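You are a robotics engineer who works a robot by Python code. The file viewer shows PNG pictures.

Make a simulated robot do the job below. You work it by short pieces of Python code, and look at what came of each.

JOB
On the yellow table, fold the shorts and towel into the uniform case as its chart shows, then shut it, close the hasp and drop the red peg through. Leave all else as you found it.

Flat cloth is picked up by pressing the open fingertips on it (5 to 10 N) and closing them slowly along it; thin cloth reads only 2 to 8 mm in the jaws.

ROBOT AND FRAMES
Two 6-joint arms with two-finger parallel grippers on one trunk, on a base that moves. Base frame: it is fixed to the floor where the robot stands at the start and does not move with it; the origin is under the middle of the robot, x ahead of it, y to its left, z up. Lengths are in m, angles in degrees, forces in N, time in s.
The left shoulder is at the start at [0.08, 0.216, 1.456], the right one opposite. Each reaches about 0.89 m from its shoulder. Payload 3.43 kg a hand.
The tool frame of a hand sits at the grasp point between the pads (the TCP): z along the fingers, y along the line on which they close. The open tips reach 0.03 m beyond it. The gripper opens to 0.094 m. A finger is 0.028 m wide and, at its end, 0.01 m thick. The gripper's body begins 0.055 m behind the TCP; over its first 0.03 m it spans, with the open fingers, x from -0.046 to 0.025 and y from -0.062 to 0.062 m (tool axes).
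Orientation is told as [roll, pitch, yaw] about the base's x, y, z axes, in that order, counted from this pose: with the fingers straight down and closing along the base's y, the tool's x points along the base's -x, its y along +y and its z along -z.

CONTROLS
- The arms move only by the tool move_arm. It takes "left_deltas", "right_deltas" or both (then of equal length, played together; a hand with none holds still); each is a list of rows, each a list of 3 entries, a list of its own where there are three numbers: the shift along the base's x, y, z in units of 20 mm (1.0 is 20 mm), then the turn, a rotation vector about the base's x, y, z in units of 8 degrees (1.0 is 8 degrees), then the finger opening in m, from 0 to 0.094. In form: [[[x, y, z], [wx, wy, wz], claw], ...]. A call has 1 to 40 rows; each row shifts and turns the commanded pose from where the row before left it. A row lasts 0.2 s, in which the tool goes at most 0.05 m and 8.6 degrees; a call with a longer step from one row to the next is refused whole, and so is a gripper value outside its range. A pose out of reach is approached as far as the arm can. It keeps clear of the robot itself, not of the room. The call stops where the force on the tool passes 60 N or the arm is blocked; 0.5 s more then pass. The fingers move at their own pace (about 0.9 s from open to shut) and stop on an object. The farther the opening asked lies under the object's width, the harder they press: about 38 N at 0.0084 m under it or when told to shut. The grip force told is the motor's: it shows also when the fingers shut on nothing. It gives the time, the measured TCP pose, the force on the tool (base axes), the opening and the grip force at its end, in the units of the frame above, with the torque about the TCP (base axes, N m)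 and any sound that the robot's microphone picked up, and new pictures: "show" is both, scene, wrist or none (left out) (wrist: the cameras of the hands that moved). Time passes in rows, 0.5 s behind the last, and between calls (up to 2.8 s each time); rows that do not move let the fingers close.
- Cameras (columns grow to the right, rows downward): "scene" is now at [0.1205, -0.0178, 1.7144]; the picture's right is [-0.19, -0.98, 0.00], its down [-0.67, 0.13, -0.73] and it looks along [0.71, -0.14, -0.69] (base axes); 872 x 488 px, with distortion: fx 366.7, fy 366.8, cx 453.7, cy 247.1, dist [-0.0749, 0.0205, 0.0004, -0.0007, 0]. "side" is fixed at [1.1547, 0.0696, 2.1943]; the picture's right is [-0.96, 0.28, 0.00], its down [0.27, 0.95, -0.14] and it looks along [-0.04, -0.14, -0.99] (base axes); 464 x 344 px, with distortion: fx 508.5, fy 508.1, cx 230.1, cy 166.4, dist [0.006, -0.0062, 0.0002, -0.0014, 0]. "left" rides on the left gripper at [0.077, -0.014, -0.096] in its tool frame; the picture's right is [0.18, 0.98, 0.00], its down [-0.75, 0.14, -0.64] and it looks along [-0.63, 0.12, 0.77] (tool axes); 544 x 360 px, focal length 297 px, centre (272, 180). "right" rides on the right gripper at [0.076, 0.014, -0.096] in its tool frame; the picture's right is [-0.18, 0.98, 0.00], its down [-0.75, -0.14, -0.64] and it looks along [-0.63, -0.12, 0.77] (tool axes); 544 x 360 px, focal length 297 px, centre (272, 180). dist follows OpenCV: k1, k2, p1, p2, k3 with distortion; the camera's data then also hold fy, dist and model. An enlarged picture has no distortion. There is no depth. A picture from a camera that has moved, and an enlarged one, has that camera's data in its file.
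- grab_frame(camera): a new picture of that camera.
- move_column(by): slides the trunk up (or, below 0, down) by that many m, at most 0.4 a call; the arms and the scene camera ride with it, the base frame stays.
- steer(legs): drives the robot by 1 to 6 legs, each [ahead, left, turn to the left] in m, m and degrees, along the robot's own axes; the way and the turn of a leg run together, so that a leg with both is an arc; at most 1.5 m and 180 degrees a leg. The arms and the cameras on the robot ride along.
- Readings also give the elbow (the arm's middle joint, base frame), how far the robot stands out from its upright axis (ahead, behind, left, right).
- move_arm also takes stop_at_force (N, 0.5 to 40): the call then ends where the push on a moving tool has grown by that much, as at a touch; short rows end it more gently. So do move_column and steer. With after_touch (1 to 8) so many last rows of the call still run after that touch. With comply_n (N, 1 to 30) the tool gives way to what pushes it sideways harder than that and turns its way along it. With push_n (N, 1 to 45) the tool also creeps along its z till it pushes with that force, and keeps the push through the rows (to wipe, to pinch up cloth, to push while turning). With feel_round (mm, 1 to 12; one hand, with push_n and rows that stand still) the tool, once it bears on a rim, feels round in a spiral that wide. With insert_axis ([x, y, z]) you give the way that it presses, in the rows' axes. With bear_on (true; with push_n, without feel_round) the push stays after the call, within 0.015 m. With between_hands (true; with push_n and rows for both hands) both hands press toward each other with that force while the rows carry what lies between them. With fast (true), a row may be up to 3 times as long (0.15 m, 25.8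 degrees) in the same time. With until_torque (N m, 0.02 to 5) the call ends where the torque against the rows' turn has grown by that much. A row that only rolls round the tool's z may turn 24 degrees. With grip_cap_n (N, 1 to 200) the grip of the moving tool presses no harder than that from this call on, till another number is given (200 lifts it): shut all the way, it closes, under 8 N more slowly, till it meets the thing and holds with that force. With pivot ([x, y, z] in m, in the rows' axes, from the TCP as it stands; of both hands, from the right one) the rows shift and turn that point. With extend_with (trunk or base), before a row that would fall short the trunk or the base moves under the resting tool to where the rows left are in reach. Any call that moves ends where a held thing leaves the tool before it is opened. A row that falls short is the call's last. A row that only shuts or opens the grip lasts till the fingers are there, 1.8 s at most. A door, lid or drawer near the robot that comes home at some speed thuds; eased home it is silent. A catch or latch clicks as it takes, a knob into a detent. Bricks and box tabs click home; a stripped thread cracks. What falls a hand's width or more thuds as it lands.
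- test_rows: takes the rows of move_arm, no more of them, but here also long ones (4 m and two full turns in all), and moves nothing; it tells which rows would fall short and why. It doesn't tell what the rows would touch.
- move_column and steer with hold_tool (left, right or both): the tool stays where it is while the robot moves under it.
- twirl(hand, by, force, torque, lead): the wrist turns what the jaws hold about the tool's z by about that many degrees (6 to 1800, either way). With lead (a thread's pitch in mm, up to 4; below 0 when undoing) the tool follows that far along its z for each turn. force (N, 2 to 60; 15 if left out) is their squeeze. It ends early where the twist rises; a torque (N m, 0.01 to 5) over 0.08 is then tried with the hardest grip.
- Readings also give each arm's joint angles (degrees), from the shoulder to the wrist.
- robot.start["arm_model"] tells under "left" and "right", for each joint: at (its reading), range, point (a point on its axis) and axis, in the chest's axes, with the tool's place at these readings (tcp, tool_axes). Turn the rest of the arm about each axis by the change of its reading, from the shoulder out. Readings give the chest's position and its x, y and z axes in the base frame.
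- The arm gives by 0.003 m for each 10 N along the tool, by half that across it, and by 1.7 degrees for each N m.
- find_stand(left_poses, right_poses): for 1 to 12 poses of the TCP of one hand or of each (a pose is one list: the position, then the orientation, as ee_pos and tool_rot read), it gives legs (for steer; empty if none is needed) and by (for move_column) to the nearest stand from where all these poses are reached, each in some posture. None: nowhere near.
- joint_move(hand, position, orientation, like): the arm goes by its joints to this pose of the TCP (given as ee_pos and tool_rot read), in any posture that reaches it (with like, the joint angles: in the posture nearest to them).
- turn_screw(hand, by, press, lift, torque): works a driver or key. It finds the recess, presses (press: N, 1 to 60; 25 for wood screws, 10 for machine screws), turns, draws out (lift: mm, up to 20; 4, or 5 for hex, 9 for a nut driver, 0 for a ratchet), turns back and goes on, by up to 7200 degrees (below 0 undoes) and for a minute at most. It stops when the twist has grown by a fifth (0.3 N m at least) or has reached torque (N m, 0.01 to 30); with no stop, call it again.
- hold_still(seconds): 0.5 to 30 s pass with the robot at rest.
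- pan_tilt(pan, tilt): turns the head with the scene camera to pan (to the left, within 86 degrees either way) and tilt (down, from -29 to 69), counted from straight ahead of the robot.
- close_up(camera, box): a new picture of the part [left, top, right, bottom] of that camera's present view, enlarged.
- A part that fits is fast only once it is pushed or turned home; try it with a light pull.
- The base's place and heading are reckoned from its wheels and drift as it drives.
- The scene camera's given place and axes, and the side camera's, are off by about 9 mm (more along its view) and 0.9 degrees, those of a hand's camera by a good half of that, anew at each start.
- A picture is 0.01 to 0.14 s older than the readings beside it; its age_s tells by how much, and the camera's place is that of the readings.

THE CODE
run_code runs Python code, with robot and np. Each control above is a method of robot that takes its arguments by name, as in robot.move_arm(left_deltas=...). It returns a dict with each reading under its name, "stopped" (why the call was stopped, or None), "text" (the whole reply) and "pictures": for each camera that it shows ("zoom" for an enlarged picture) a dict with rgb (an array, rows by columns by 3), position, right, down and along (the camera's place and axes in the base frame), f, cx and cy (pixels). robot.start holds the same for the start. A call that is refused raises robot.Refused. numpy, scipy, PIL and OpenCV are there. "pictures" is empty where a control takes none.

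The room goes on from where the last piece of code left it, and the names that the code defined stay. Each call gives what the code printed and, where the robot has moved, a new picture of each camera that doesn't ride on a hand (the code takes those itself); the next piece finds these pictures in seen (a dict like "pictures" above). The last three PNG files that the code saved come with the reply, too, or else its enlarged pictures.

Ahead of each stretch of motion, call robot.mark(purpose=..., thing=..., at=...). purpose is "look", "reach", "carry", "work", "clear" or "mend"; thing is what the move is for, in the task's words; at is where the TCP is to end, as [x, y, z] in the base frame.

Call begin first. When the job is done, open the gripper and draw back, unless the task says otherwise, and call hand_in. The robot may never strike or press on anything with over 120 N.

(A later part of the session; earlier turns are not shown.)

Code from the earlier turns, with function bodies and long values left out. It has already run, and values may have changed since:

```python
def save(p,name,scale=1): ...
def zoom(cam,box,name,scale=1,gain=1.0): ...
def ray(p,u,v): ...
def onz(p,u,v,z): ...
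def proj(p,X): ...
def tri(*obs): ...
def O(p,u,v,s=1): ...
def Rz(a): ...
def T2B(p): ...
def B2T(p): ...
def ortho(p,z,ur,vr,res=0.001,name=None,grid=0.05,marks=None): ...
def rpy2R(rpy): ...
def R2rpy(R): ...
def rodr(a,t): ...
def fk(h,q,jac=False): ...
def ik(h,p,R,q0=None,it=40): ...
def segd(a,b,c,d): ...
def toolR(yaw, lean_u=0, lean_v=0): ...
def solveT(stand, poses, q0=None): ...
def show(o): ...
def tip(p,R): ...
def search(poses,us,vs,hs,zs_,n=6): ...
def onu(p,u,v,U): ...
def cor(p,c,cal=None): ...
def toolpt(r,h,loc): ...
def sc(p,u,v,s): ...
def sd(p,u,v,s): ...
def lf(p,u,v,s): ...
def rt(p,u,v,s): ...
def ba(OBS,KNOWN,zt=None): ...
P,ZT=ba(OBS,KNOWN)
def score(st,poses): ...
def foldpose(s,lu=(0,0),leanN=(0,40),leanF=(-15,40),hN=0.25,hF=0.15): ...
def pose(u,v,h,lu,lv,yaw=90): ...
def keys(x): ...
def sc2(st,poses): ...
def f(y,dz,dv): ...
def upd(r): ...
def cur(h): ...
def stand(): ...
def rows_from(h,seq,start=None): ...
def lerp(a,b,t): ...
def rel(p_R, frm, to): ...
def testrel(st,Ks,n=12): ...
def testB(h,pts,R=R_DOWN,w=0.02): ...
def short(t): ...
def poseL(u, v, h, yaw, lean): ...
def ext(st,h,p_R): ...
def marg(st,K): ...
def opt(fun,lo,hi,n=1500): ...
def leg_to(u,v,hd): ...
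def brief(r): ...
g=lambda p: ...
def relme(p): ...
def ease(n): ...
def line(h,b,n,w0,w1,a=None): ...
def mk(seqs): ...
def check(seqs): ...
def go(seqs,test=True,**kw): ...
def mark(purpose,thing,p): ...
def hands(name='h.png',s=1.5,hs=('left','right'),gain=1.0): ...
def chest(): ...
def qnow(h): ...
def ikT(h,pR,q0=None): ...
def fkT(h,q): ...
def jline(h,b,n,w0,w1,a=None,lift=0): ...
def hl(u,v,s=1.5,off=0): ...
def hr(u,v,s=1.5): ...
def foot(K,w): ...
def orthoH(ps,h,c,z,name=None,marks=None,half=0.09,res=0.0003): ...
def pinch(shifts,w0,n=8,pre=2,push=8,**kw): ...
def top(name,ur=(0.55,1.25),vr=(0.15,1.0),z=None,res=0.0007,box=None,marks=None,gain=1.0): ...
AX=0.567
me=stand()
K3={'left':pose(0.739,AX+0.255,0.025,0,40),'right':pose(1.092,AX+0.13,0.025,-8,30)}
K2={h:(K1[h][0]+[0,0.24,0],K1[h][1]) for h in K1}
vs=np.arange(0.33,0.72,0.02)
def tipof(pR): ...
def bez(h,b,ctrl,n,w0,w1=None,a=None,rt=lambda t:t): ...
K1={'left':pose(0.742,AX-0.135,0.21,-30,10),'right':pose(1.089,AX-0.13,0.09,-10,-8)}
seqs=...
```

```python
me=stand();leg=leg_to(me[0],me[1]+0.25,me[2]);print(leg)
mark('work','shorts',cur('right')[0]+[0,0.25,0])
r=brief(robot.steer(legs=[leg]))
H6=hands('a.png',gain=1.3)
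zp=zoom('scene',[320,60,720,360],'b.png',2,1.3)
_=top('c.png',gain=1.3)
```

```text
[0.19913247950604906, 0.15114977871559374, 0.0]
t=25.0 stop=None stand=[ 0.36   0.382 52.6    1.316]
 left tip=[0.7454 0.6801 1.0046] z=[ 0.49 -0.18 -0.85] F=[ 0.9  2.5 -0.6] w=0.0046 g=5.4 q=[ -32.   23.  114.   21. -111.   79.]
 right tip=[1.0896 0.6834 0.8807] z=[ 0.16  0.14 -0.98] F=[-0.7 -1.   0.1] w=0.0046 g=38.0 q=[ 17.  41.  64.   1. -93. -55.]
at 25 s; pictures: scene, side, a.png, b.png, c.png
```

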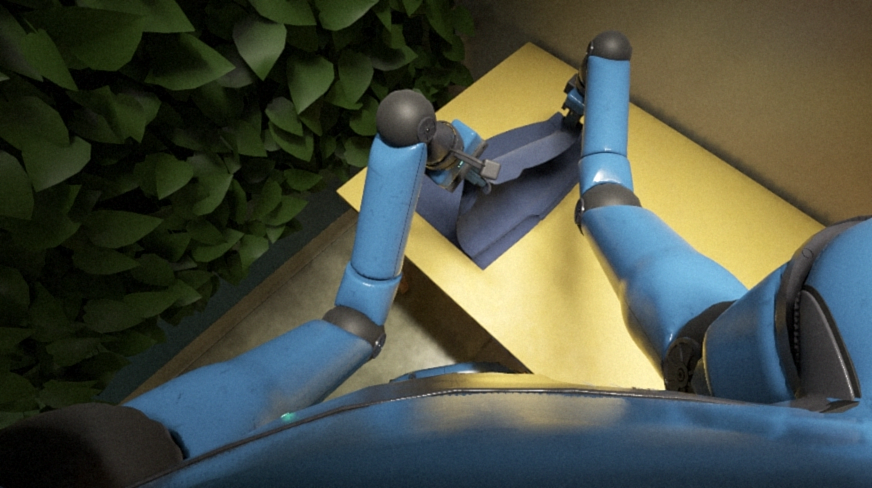

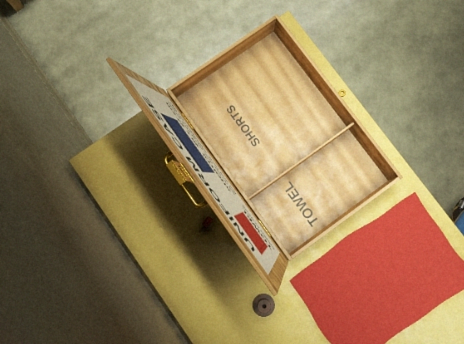

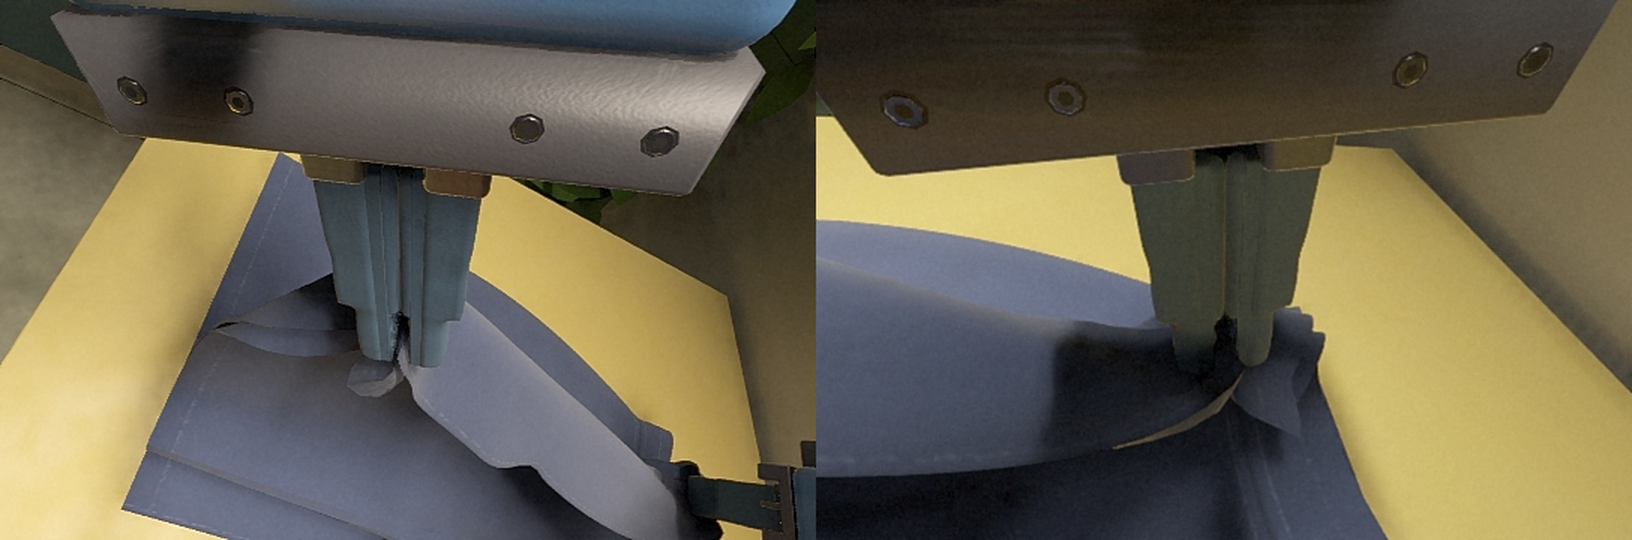

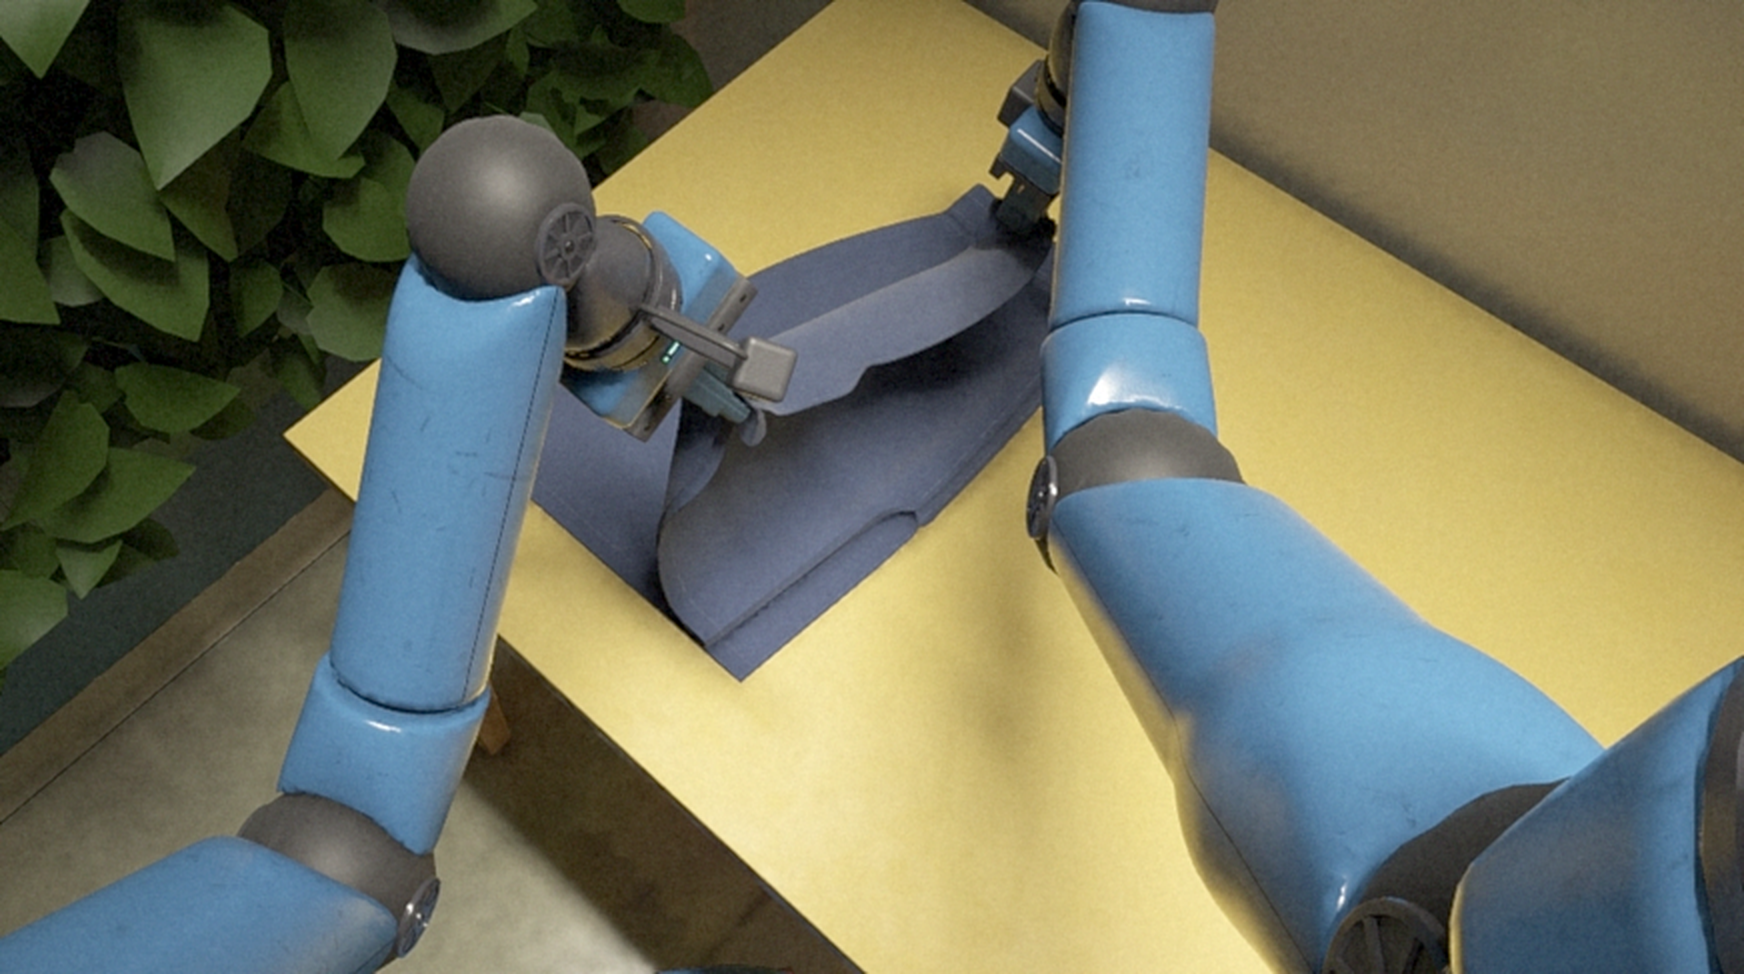

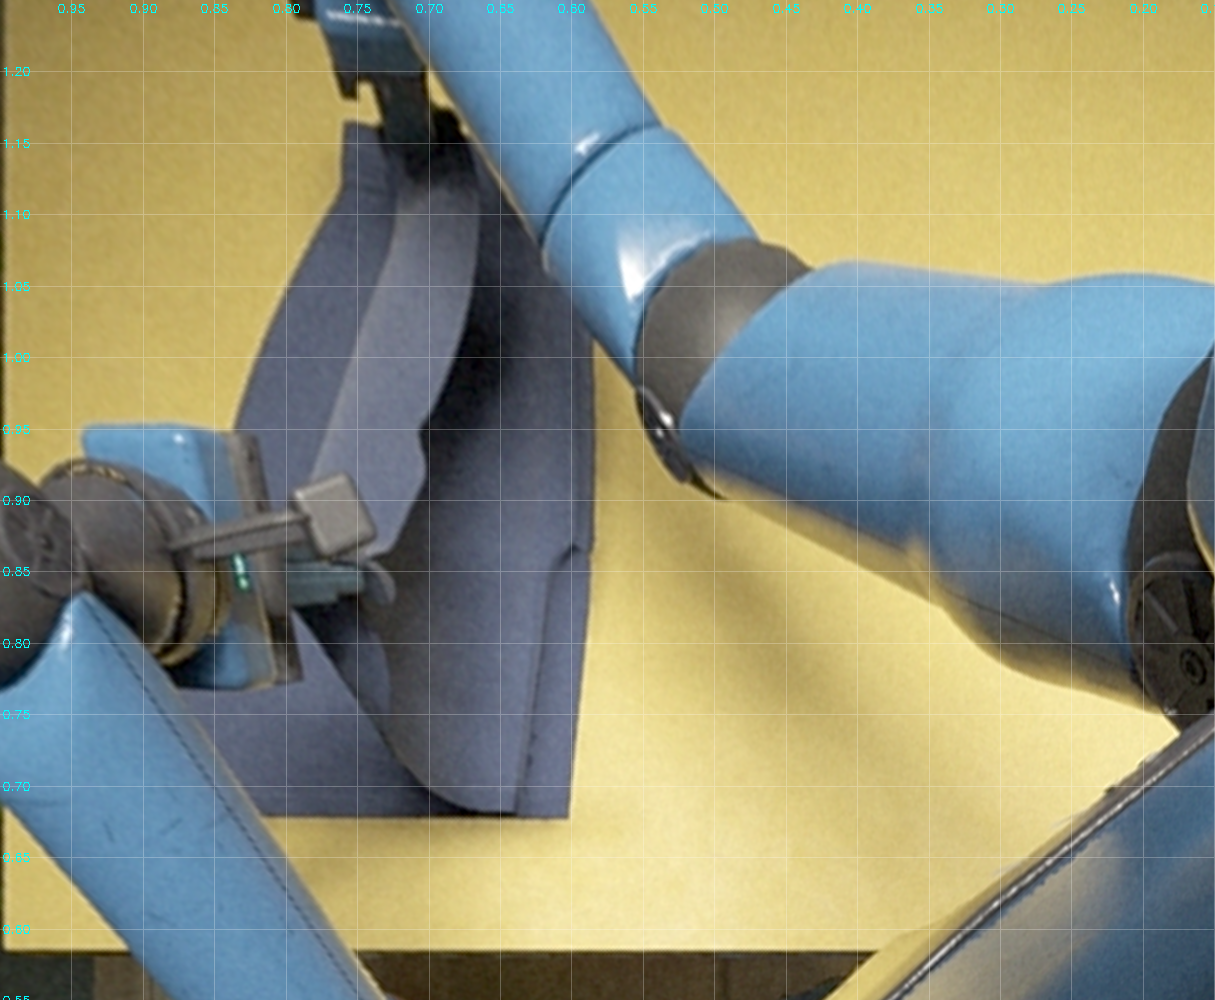

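```python
me=stand()
def ok(st,K): return round(marg(st,K)[0],1)
for lvn,lvf in [(10,-8),(25,-5),(30,5)]:
    KA={'left':pose(0.745,AX+0.025,0.265,-42,lvn),'right':pose(1.089,AX+0.005,0.145,-10,lvf)}
    print('apex',lvn,lvf,[ok((me[0],v,me[2],me[3]),KA) for v in (0.38,0.42,0.46,0.5,0.54)])
for lu,lv in [(-8,30),(-20,30),(-30,30),(-30,40),(-38,20)]:
    K3={'left':pose(0.739,AX+0.255,0.025,-5,45),'right':pose(1.092,AX+0.13,0.025,lu,lv)}
    print('end',lu,lv,[ok((me[0],v,me[2],me[3]),K3) for v in (0.38,0.42,0.46,0.5,0.54)])
show(solveT((me[0],0.46,me[2],me[3]),KA))
```

```text
apex 10 -8 [np.float64(0.5), np.float64(0.2), np.float64(-0.1), np.float64(-1.2), np.float64(-3.3)]
apex 25 -5 [np.float64(0.3), np.float64(0.1), np.float64(-0.2), np.float64(-1.6), np.float64(-4.9)]
apex 30 5 [np.float64(-0.0), np.float64(-0.3), np.float64(-3.5), np.float64(-6.7), np.float64(-8.7)]
end -8 30 [np.float64(-8.8), np.float64(-6.2), np.float64(-3.7), np.float64(-1.4), np.float64(1.0)]
end -20 30 [np.float64(-6.6), np.float64(-3.9), np.float64(-1.4), np.float64(1.1), np.float64(1.4)]
end -30 30 [np.float64(-5.4), np.float64(-2.8), np.float64(0.2), np.float64(1.2), np.float64(1.4)]
end -30 40 [np.float64(-9.3), np.float64(-6.5), np.float64(-3.9), np.float64(-1.4), np.float64(1.1)]
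end -38 20 [np.float64(-5.0), np.float64(-2.8), np.float64(0.2), np.float64(1.2), np.float64(1.4)]
   left e0.0000 [ -44.   19.  124.   36. -102.   91.] mg 13 el [0.39 0.68 0.99] wr [0.61 0.71 1.21]
   right e0.0064 [  29.   32.   91.   -9. -115.  -71.] mg 0 el [0.79 0.48 1.03] wr [1.05 0.59 1.17]
   dist 0.143
at 25 s; pictures: none, as the robot has not moved
```

```python
KA={'left':pose(0.745,AX+0.03,0.265,-41,14),'right':pose(1.089,AX+0.005,0.145,-16,-5)}
seqs={'left':bez('left',KA['left'],[[0.745,AX+0.07,ZT+0.245]],9,0),'right':bez('right',KA['right'],[[1.089,AX+0.05,ZT+0.125]],9,0)}
mark('mend','shorts',KA['right'][0])
r=go(seqs)
H6=hands('a.png',gain=1.3)
zp=zoom('scene',[320,60,720,360],'b.png',2,1.3)
_=top('c.png',gain=1.3)
```

```text
t=27.7 stop=None stand=[ 0.36   0.383 52.6    1.316]
 left tip=[0.7455 0.5981 1.0622] z=[ 0.64 -0.24 -0.73] F=[ 1.3  1.9 -0.6] w=0.0046 g=5.4 q=[ -40.   21.  126.   23. -107.   87.]
 right tip=[1.0883 0.5733 0.9425] z=[ 0.27  0.08 -0.96] F=[ 0.2 -0.2  0.2] w=0.0046 g=38.6 q=[  24.   31.   92.   -3. -107.  -64.] {"left joints allow a turn about the tool's z of": [260.0, -80.0], "right joints allow a turn about the tool's z of": [230.0, -100.0]}
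at 29 s; pictures: scene, side, a.png, b.png, c.png
```

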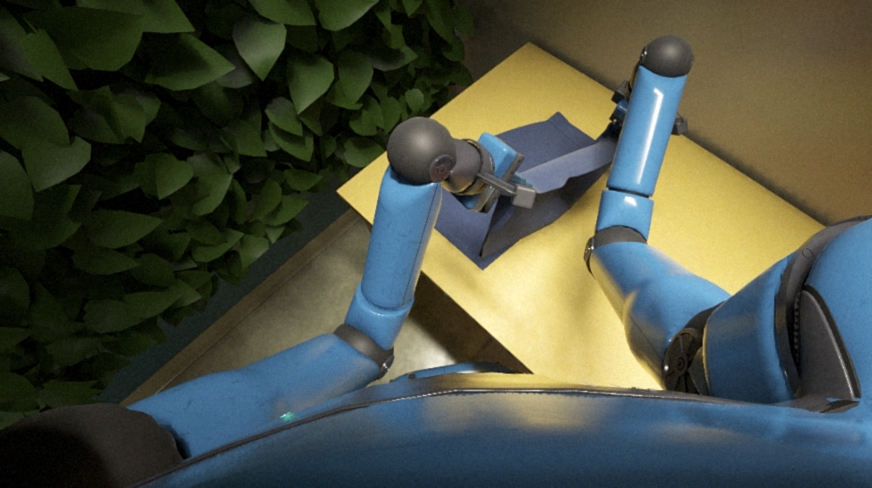

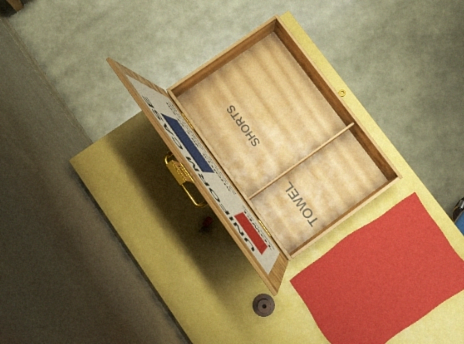

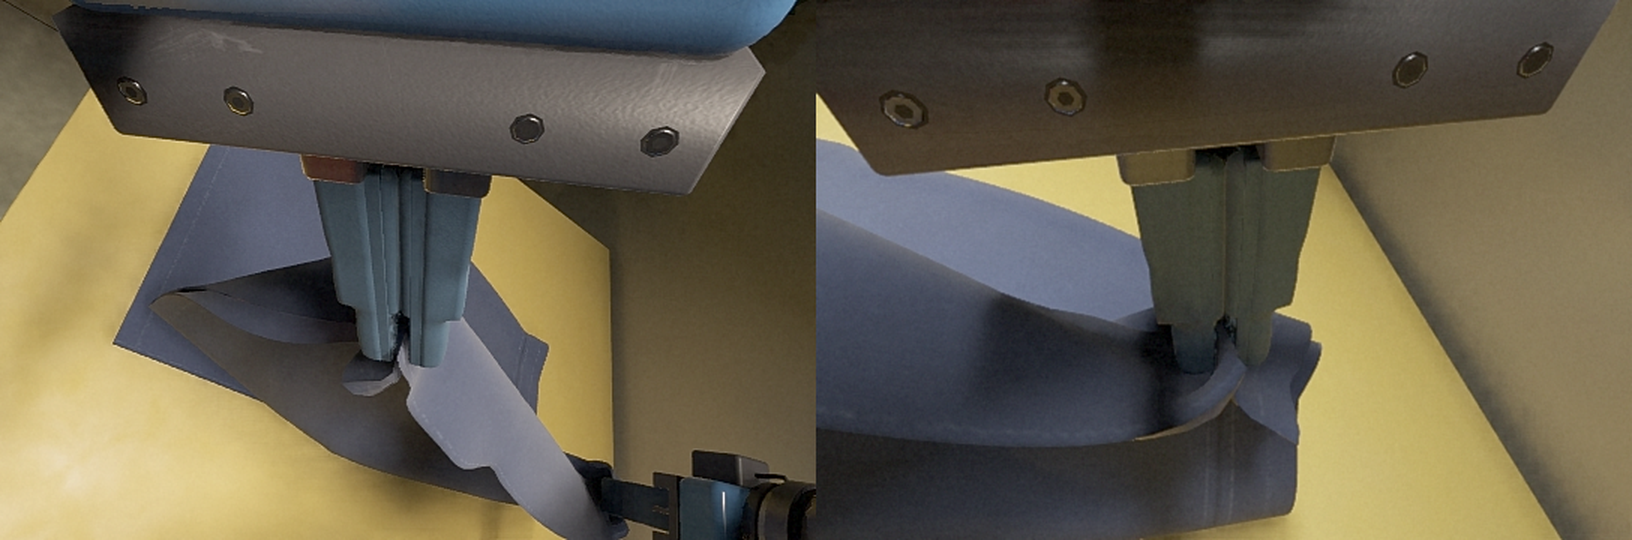

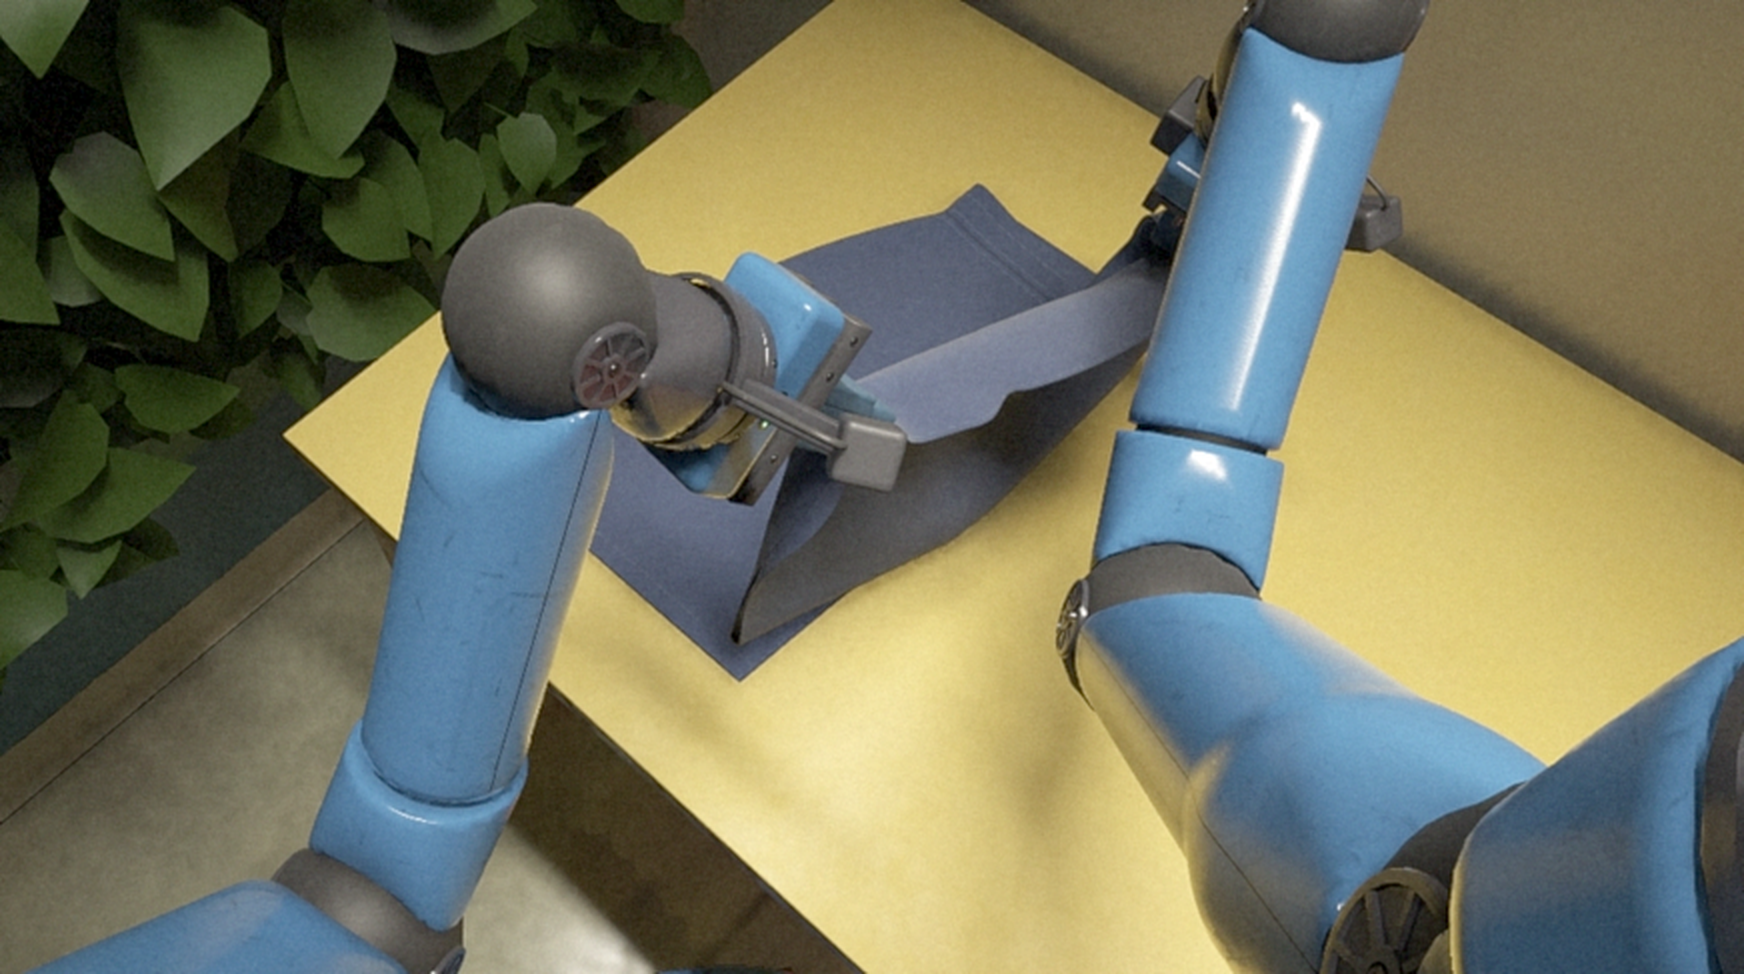

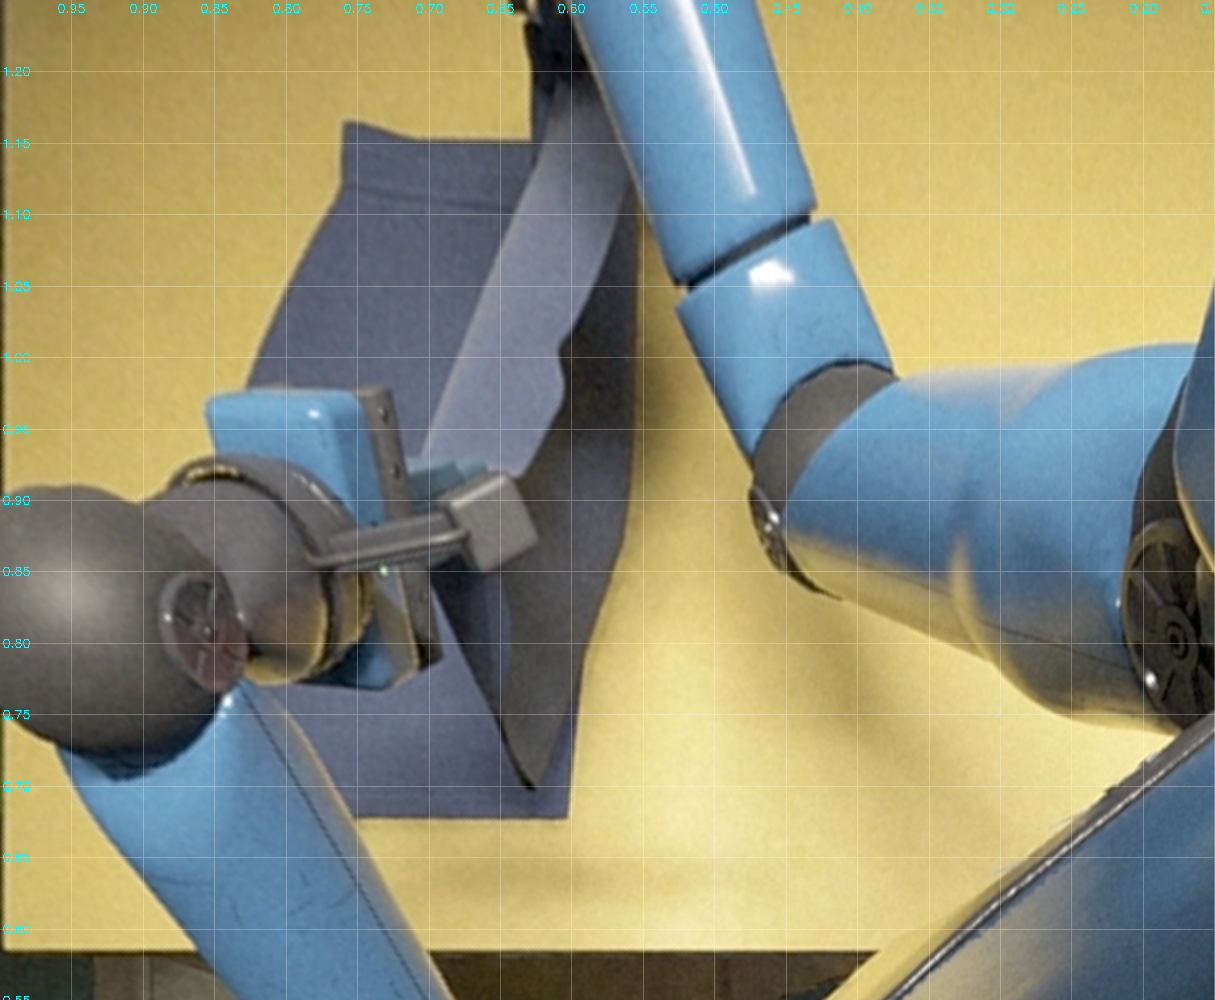

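```python
X,e=tri((cor(H6['left'],'left'),*hl(150,301)),O(cor(zp,'scene'),738,644,2));print('inner corner',B2T(X),e)
KM={'left':pose(0.742,AX+0.155,0.118,-15,32),'right':pose(1.09,AX+0.075,0.062,-20,12)}
me=stand();print([ok((me[0],v,me[2],me[3]),KM) for v in (0.38,0.42,0.46,0.5,0.54,0.58)])
seqs={'left':bez('left',KM['left'],[[0.744,AX+0.02,ZT+0.17]],12,0),'right':bez('right',KM['right'],[[1.089,AX+0.015,ZT+0.09]],12,0)}
mark('work','shorts',KM['right'][0])
r=go(seqs)
H6=hands('a.png',gain=1.3)
zp=zoom('scene',[320,60,720,360],'b.png',2,1.3)
_=top('c.png',gain=1.3)
```

```text
inner corner [0.6851 0.6225 0.8409] [0.0084, 0.0084]
[np.float64(-0.0), np.float64(0.2), np.float64(0.3), np.float64(0.6), np.float64(0.8), np.float64(1.2)]
t=32.1 stop=None stand=[ 0.36   0.383 52.6    1.316]
 left tip=[0.7408 0.7222 0.9169] z=[ 0.22 -0.53 -0.82] F=[-0.  -0.3  0.8] w=0.0046 g=4.3 q=[ -22.   31.   80.   38. -113.   69.]
 right tip=[1.0897 0.6421 0.8608] z=[ 0.34 -0.2  -0.92] F=[-0.8 -1.4  0.5] w=0.0046 g=38.4 q=[ 12.  38.  62. -22. -93. -49.] {"left joints allow a turn about the tool's z of": [240.0, -100.0], "right joints allow a turn about the tool's z of": [220.0, -120.0]}
at 32 s; pictures: scene, side, a.png, b.png, c.png
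```

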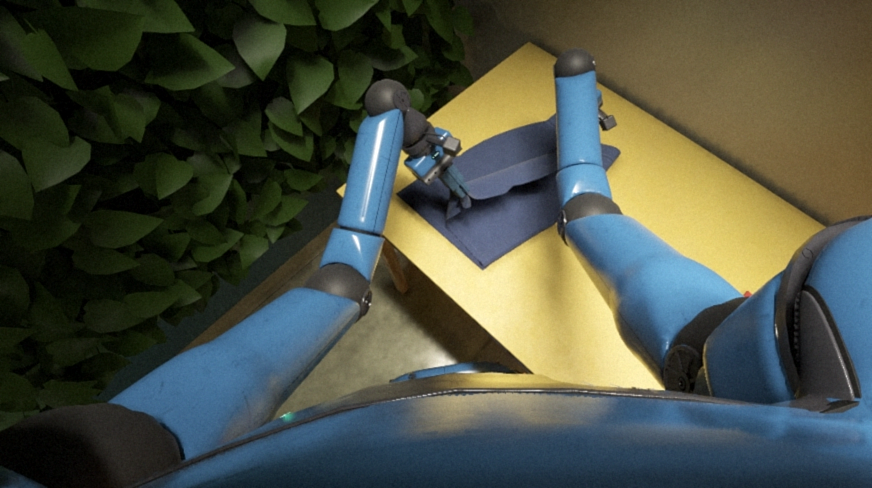

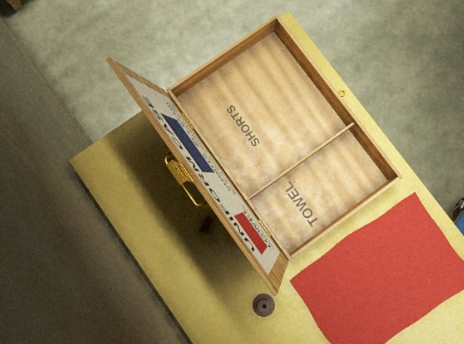

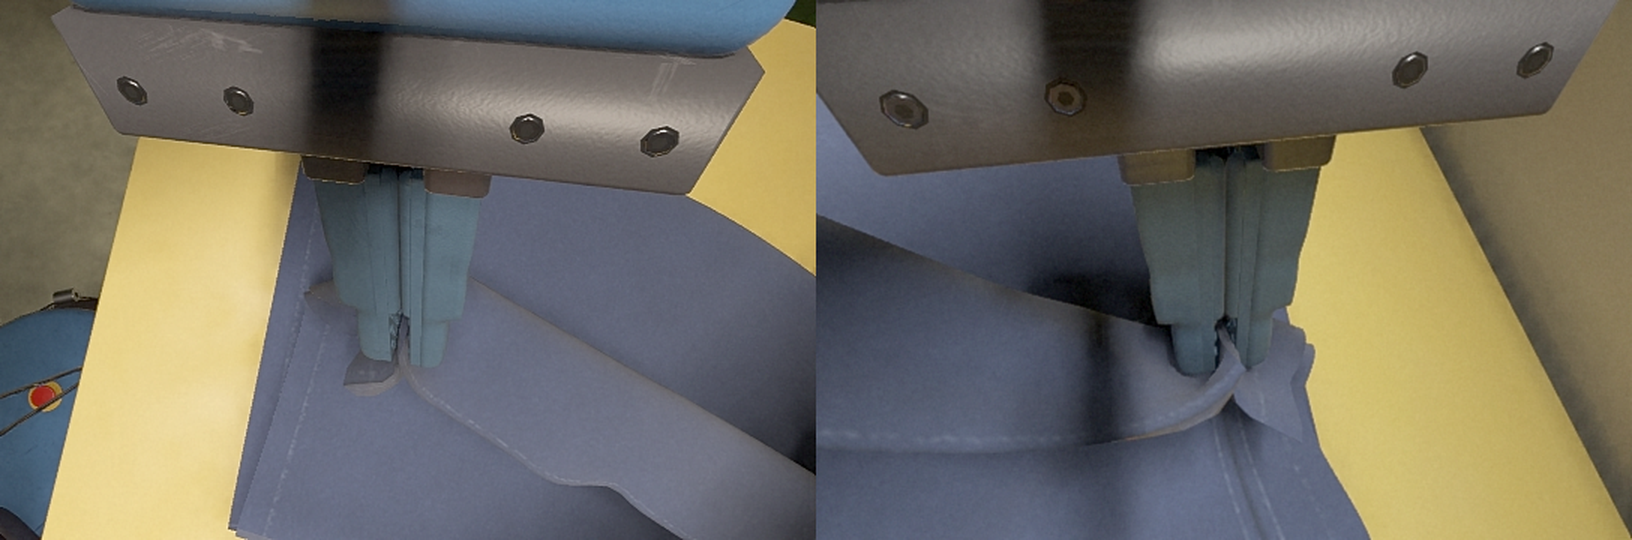

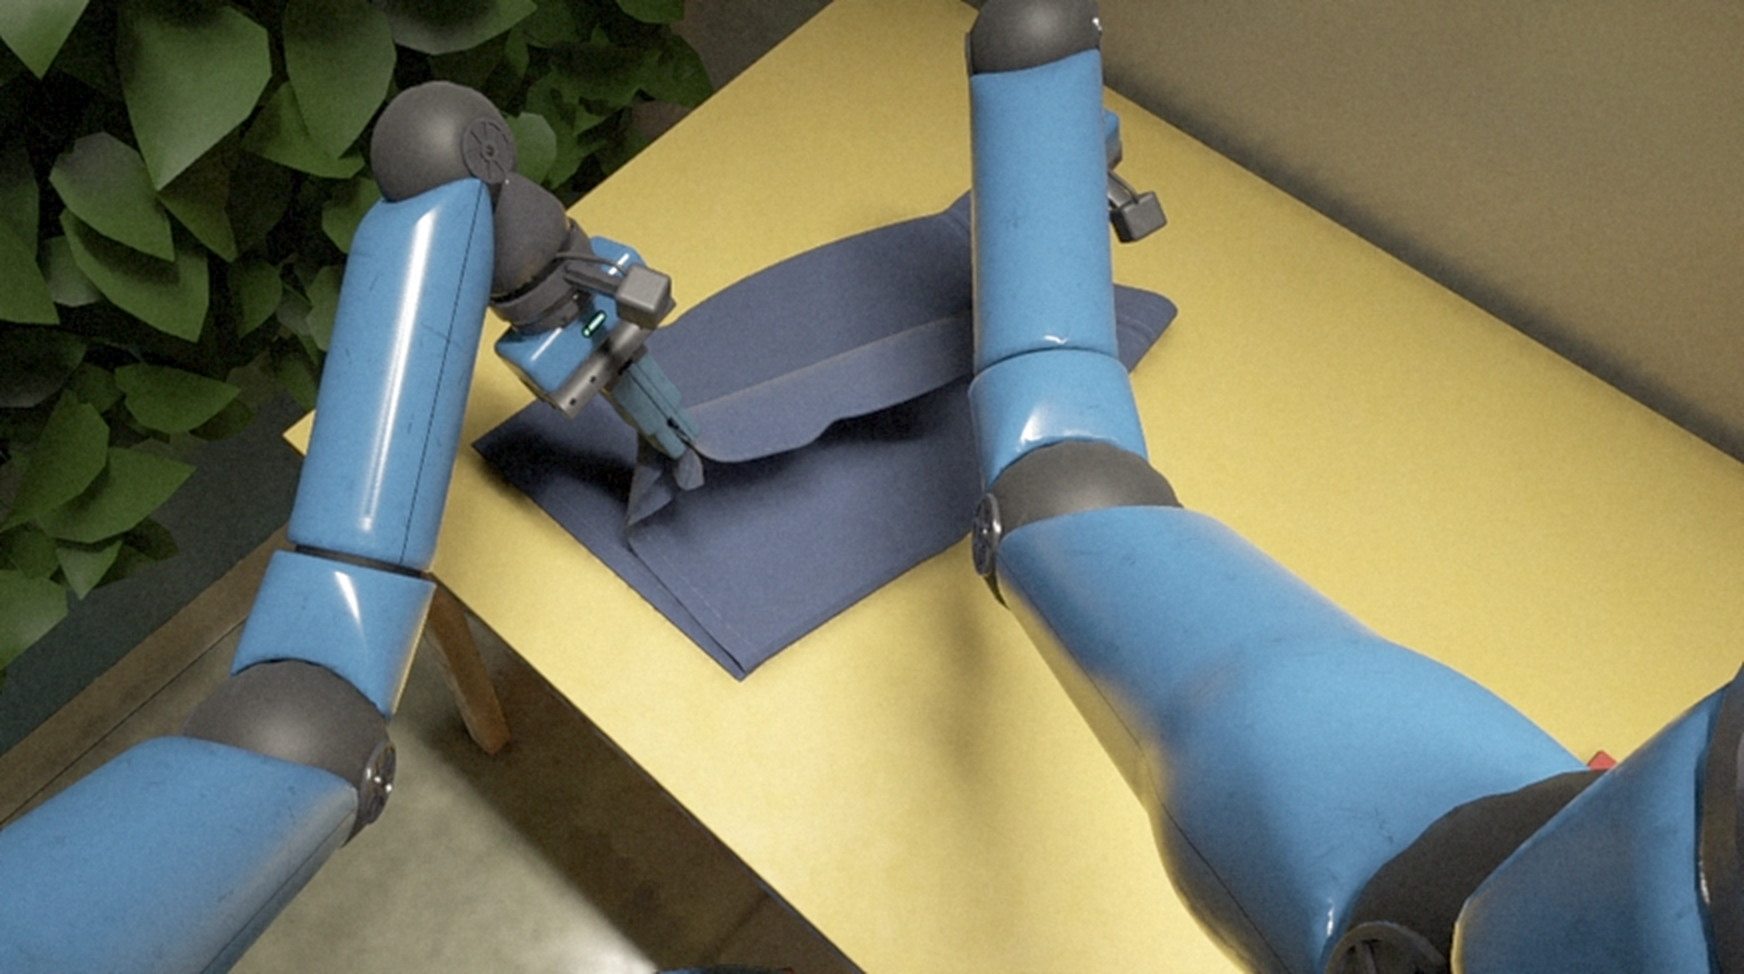

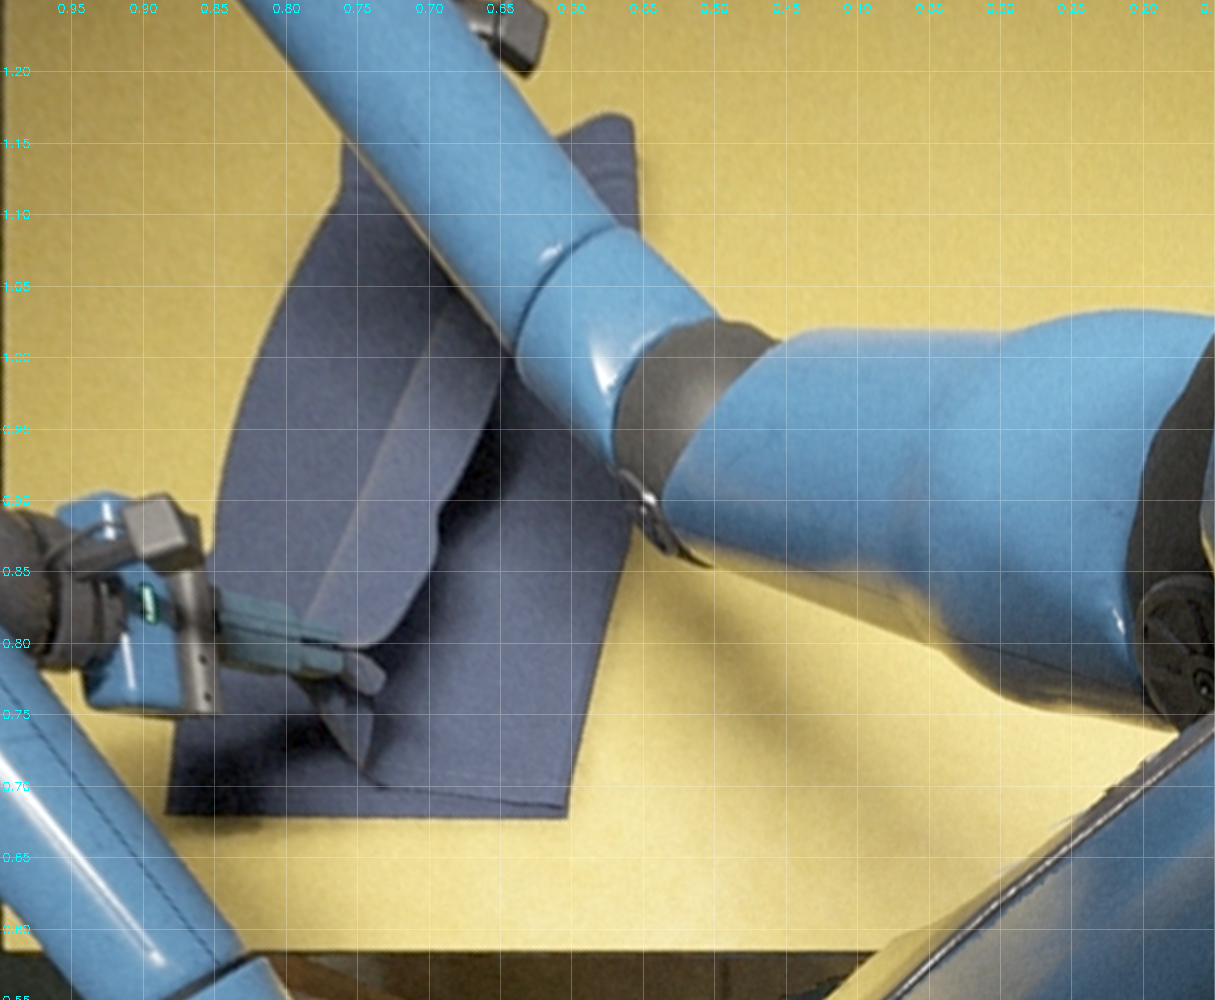

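```python
me=stand();leg=leg_to(me[0],me[1]+0.19,me[2]);print(leg)
mark('work','shorts',cur('right')[0])
r=brief(robot.steer(legs=[leg],hold_tool='both'))
zp=zoom('scene',[320,60,720,360],'b.png',2,1.3)
_=top('c.png',gain=1.3,vr=(0.4,1.05))
```

```text
[0.15093877790172944, 0.11540140954742449, 0.0]
t=37.0 stop=None stand=[ 0.359  0.572 52.7    1.316]
 left tip=[0.7415 0.722  0.9165] z=[ 0.22 -0.53 -0.82] F=[-0.1  1.4  1.3] w=0.0046 g=4.8 q=[ -43.   21.   97.   36. -106.   90.]
 right tip=[1.0902 0.6416 0.8607] z=[ 0.34 -0.2  -0.92] F=[-1.6  0.7  0.1] w=0.0046 g=37.8 q=[ 30.  21.  92. -19. -98. -70.]
at 37 s; pictures: scene, side, b.png, c.png
```

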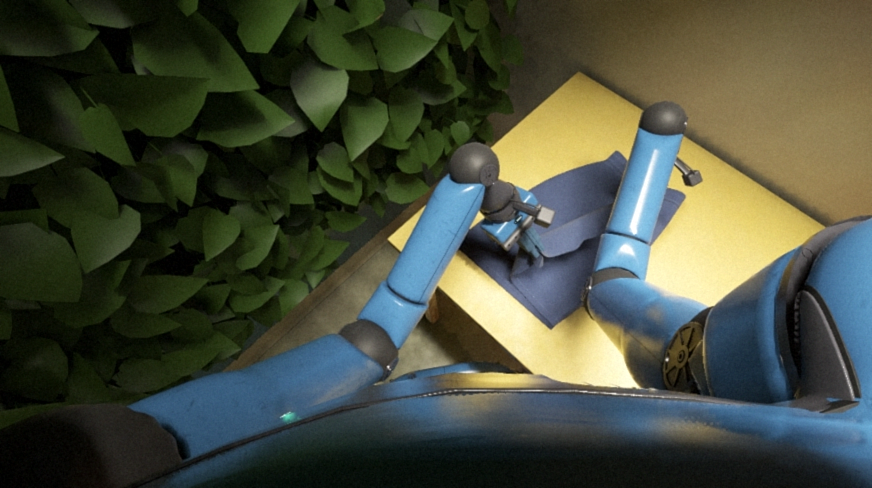

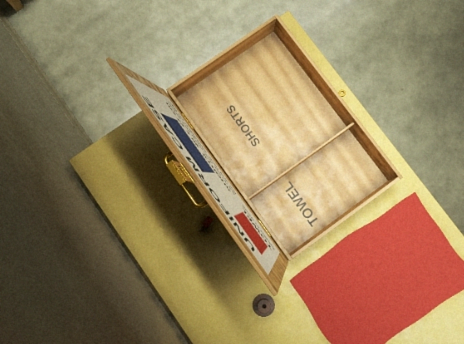

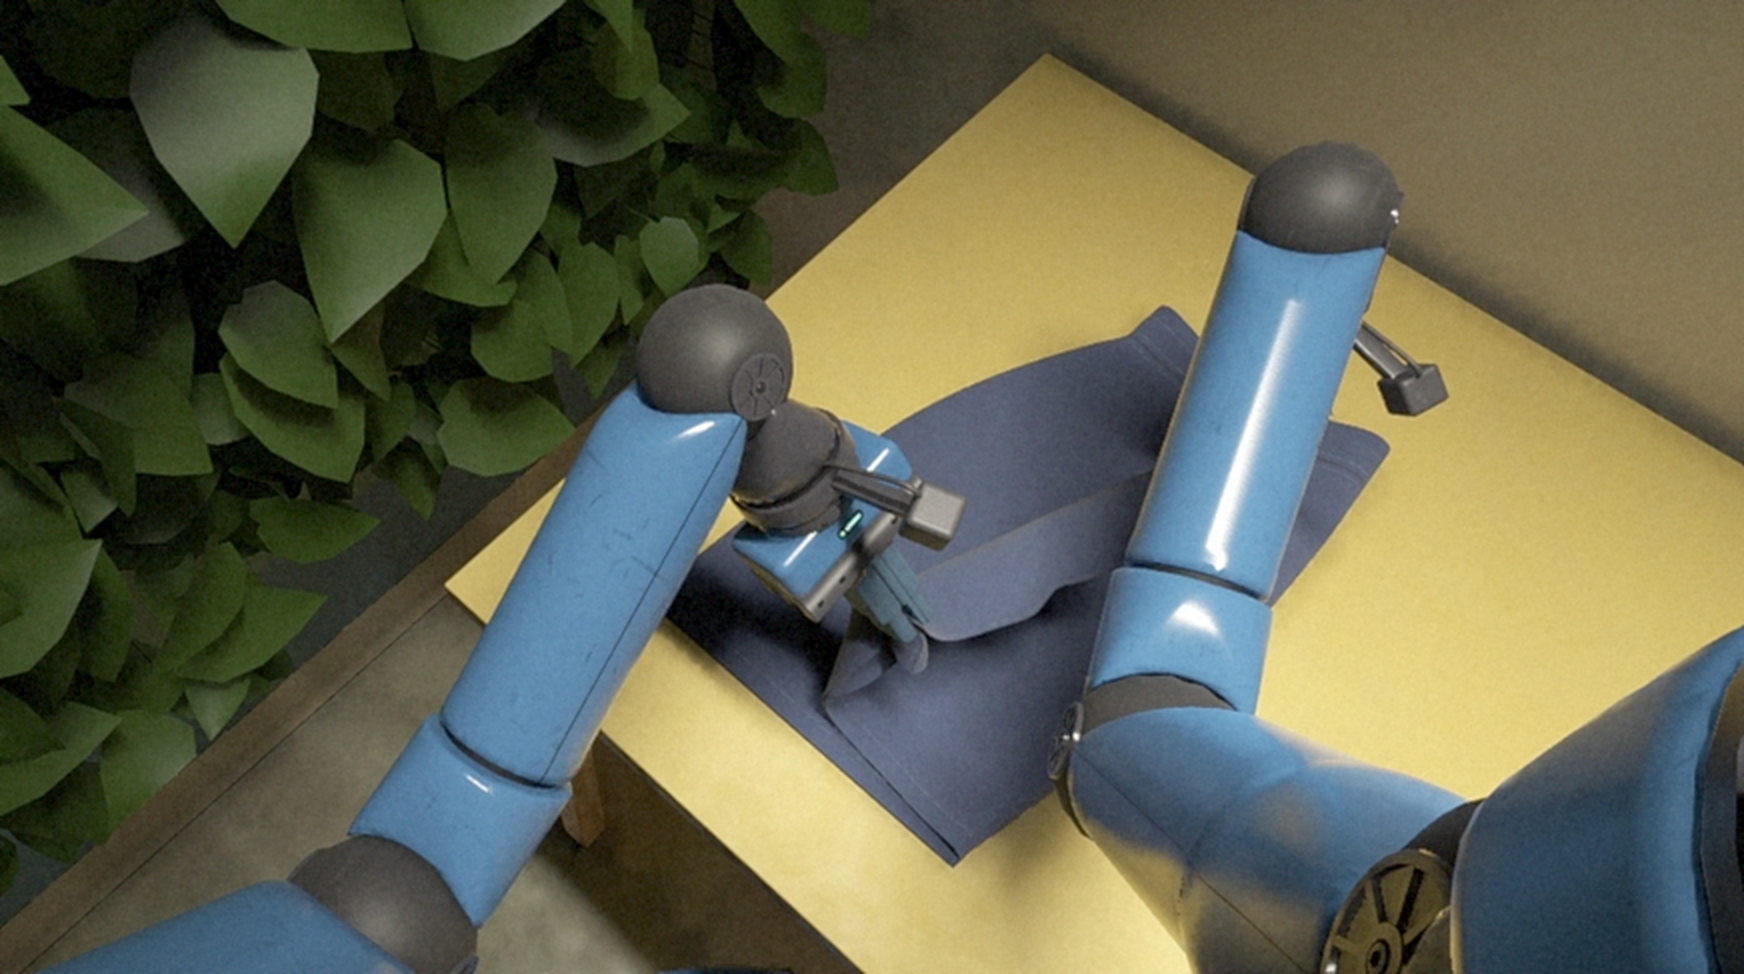

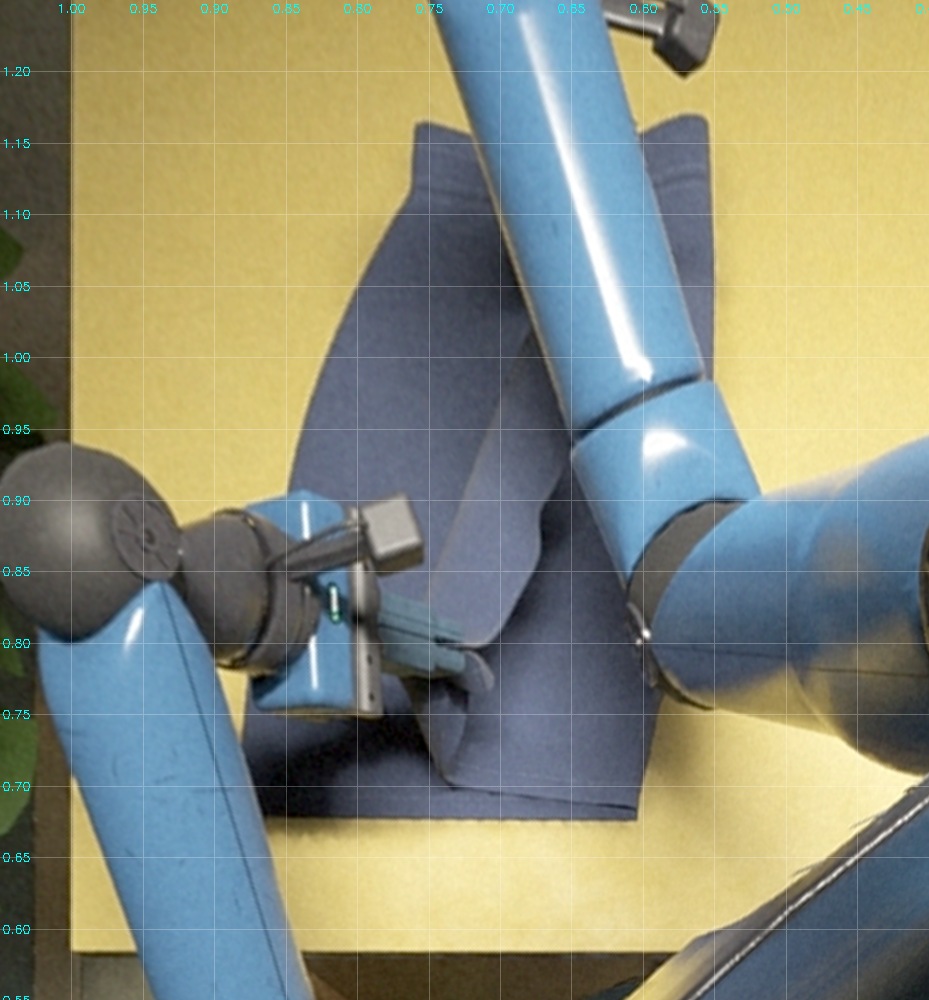

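```python
K3={'left':pose(0.735,AX+0.25,0.03,-3,55),'right':pose(1.093,AX+0.13,0.03,-14,46)}
me=stand();show(solveT(me,K3));print(ext(me,'right',K3['right']))
seqs={'left':bez('left',K3['left'],[[0.738,AX+0.205,ZT+0.07]],10,0),'right':bez('right',K3['right'],[],10,0)}
mark('work','shorts',K3['right'][0])
r=go(seqs)
H6=hands('a.png',gain=1.3)
zp=zoom('scene',[400,100,740,350],'b.png',2,1.3)
_=top('c.png',gain=1.3,vr=(0.4,1.05))
```

```text
left e0.0000 [ -26.   35.   47.   51. -105.   66.] mg 10 el [0.45 0.87 1.04] wr [0.73 1.01 0.96]
   right e0.0001 [ 15.  51.  22. -43. -95. -42.] mg 20 el [0.82 0.69 1.11] wr [1.05 0.87 0.99]
   dist 0.274
0.6817373460406136
t=39.9 stop=None stand=[ 0.359  0.572 52.7    1.316]
 left tip=[0.7362 0.8166 0.8286] z=[ 0.04 -0.82 -0.56] F=[ 3.8 -1.6  2. ] w=0.0047 g=6.0 q=[ -26.   35.   47.   51. -105.   66.]
 right tip=[1.0915 0.6971 0.8288] z=[ 0.17 -0.72 -0.67] F=[-2.2  2.3 -0.7] w=0.0046 g=37.7 q=[ 15.  51.  22. -43. -95. -42.] {"left joints allow a turn about the tool's z of": [230.0, -100.0], "right joints allow a turn about the tool's z of": [210.0, -130.0]}
at 40 s; pictures: scene, side, a.png, b.png, c.png
```

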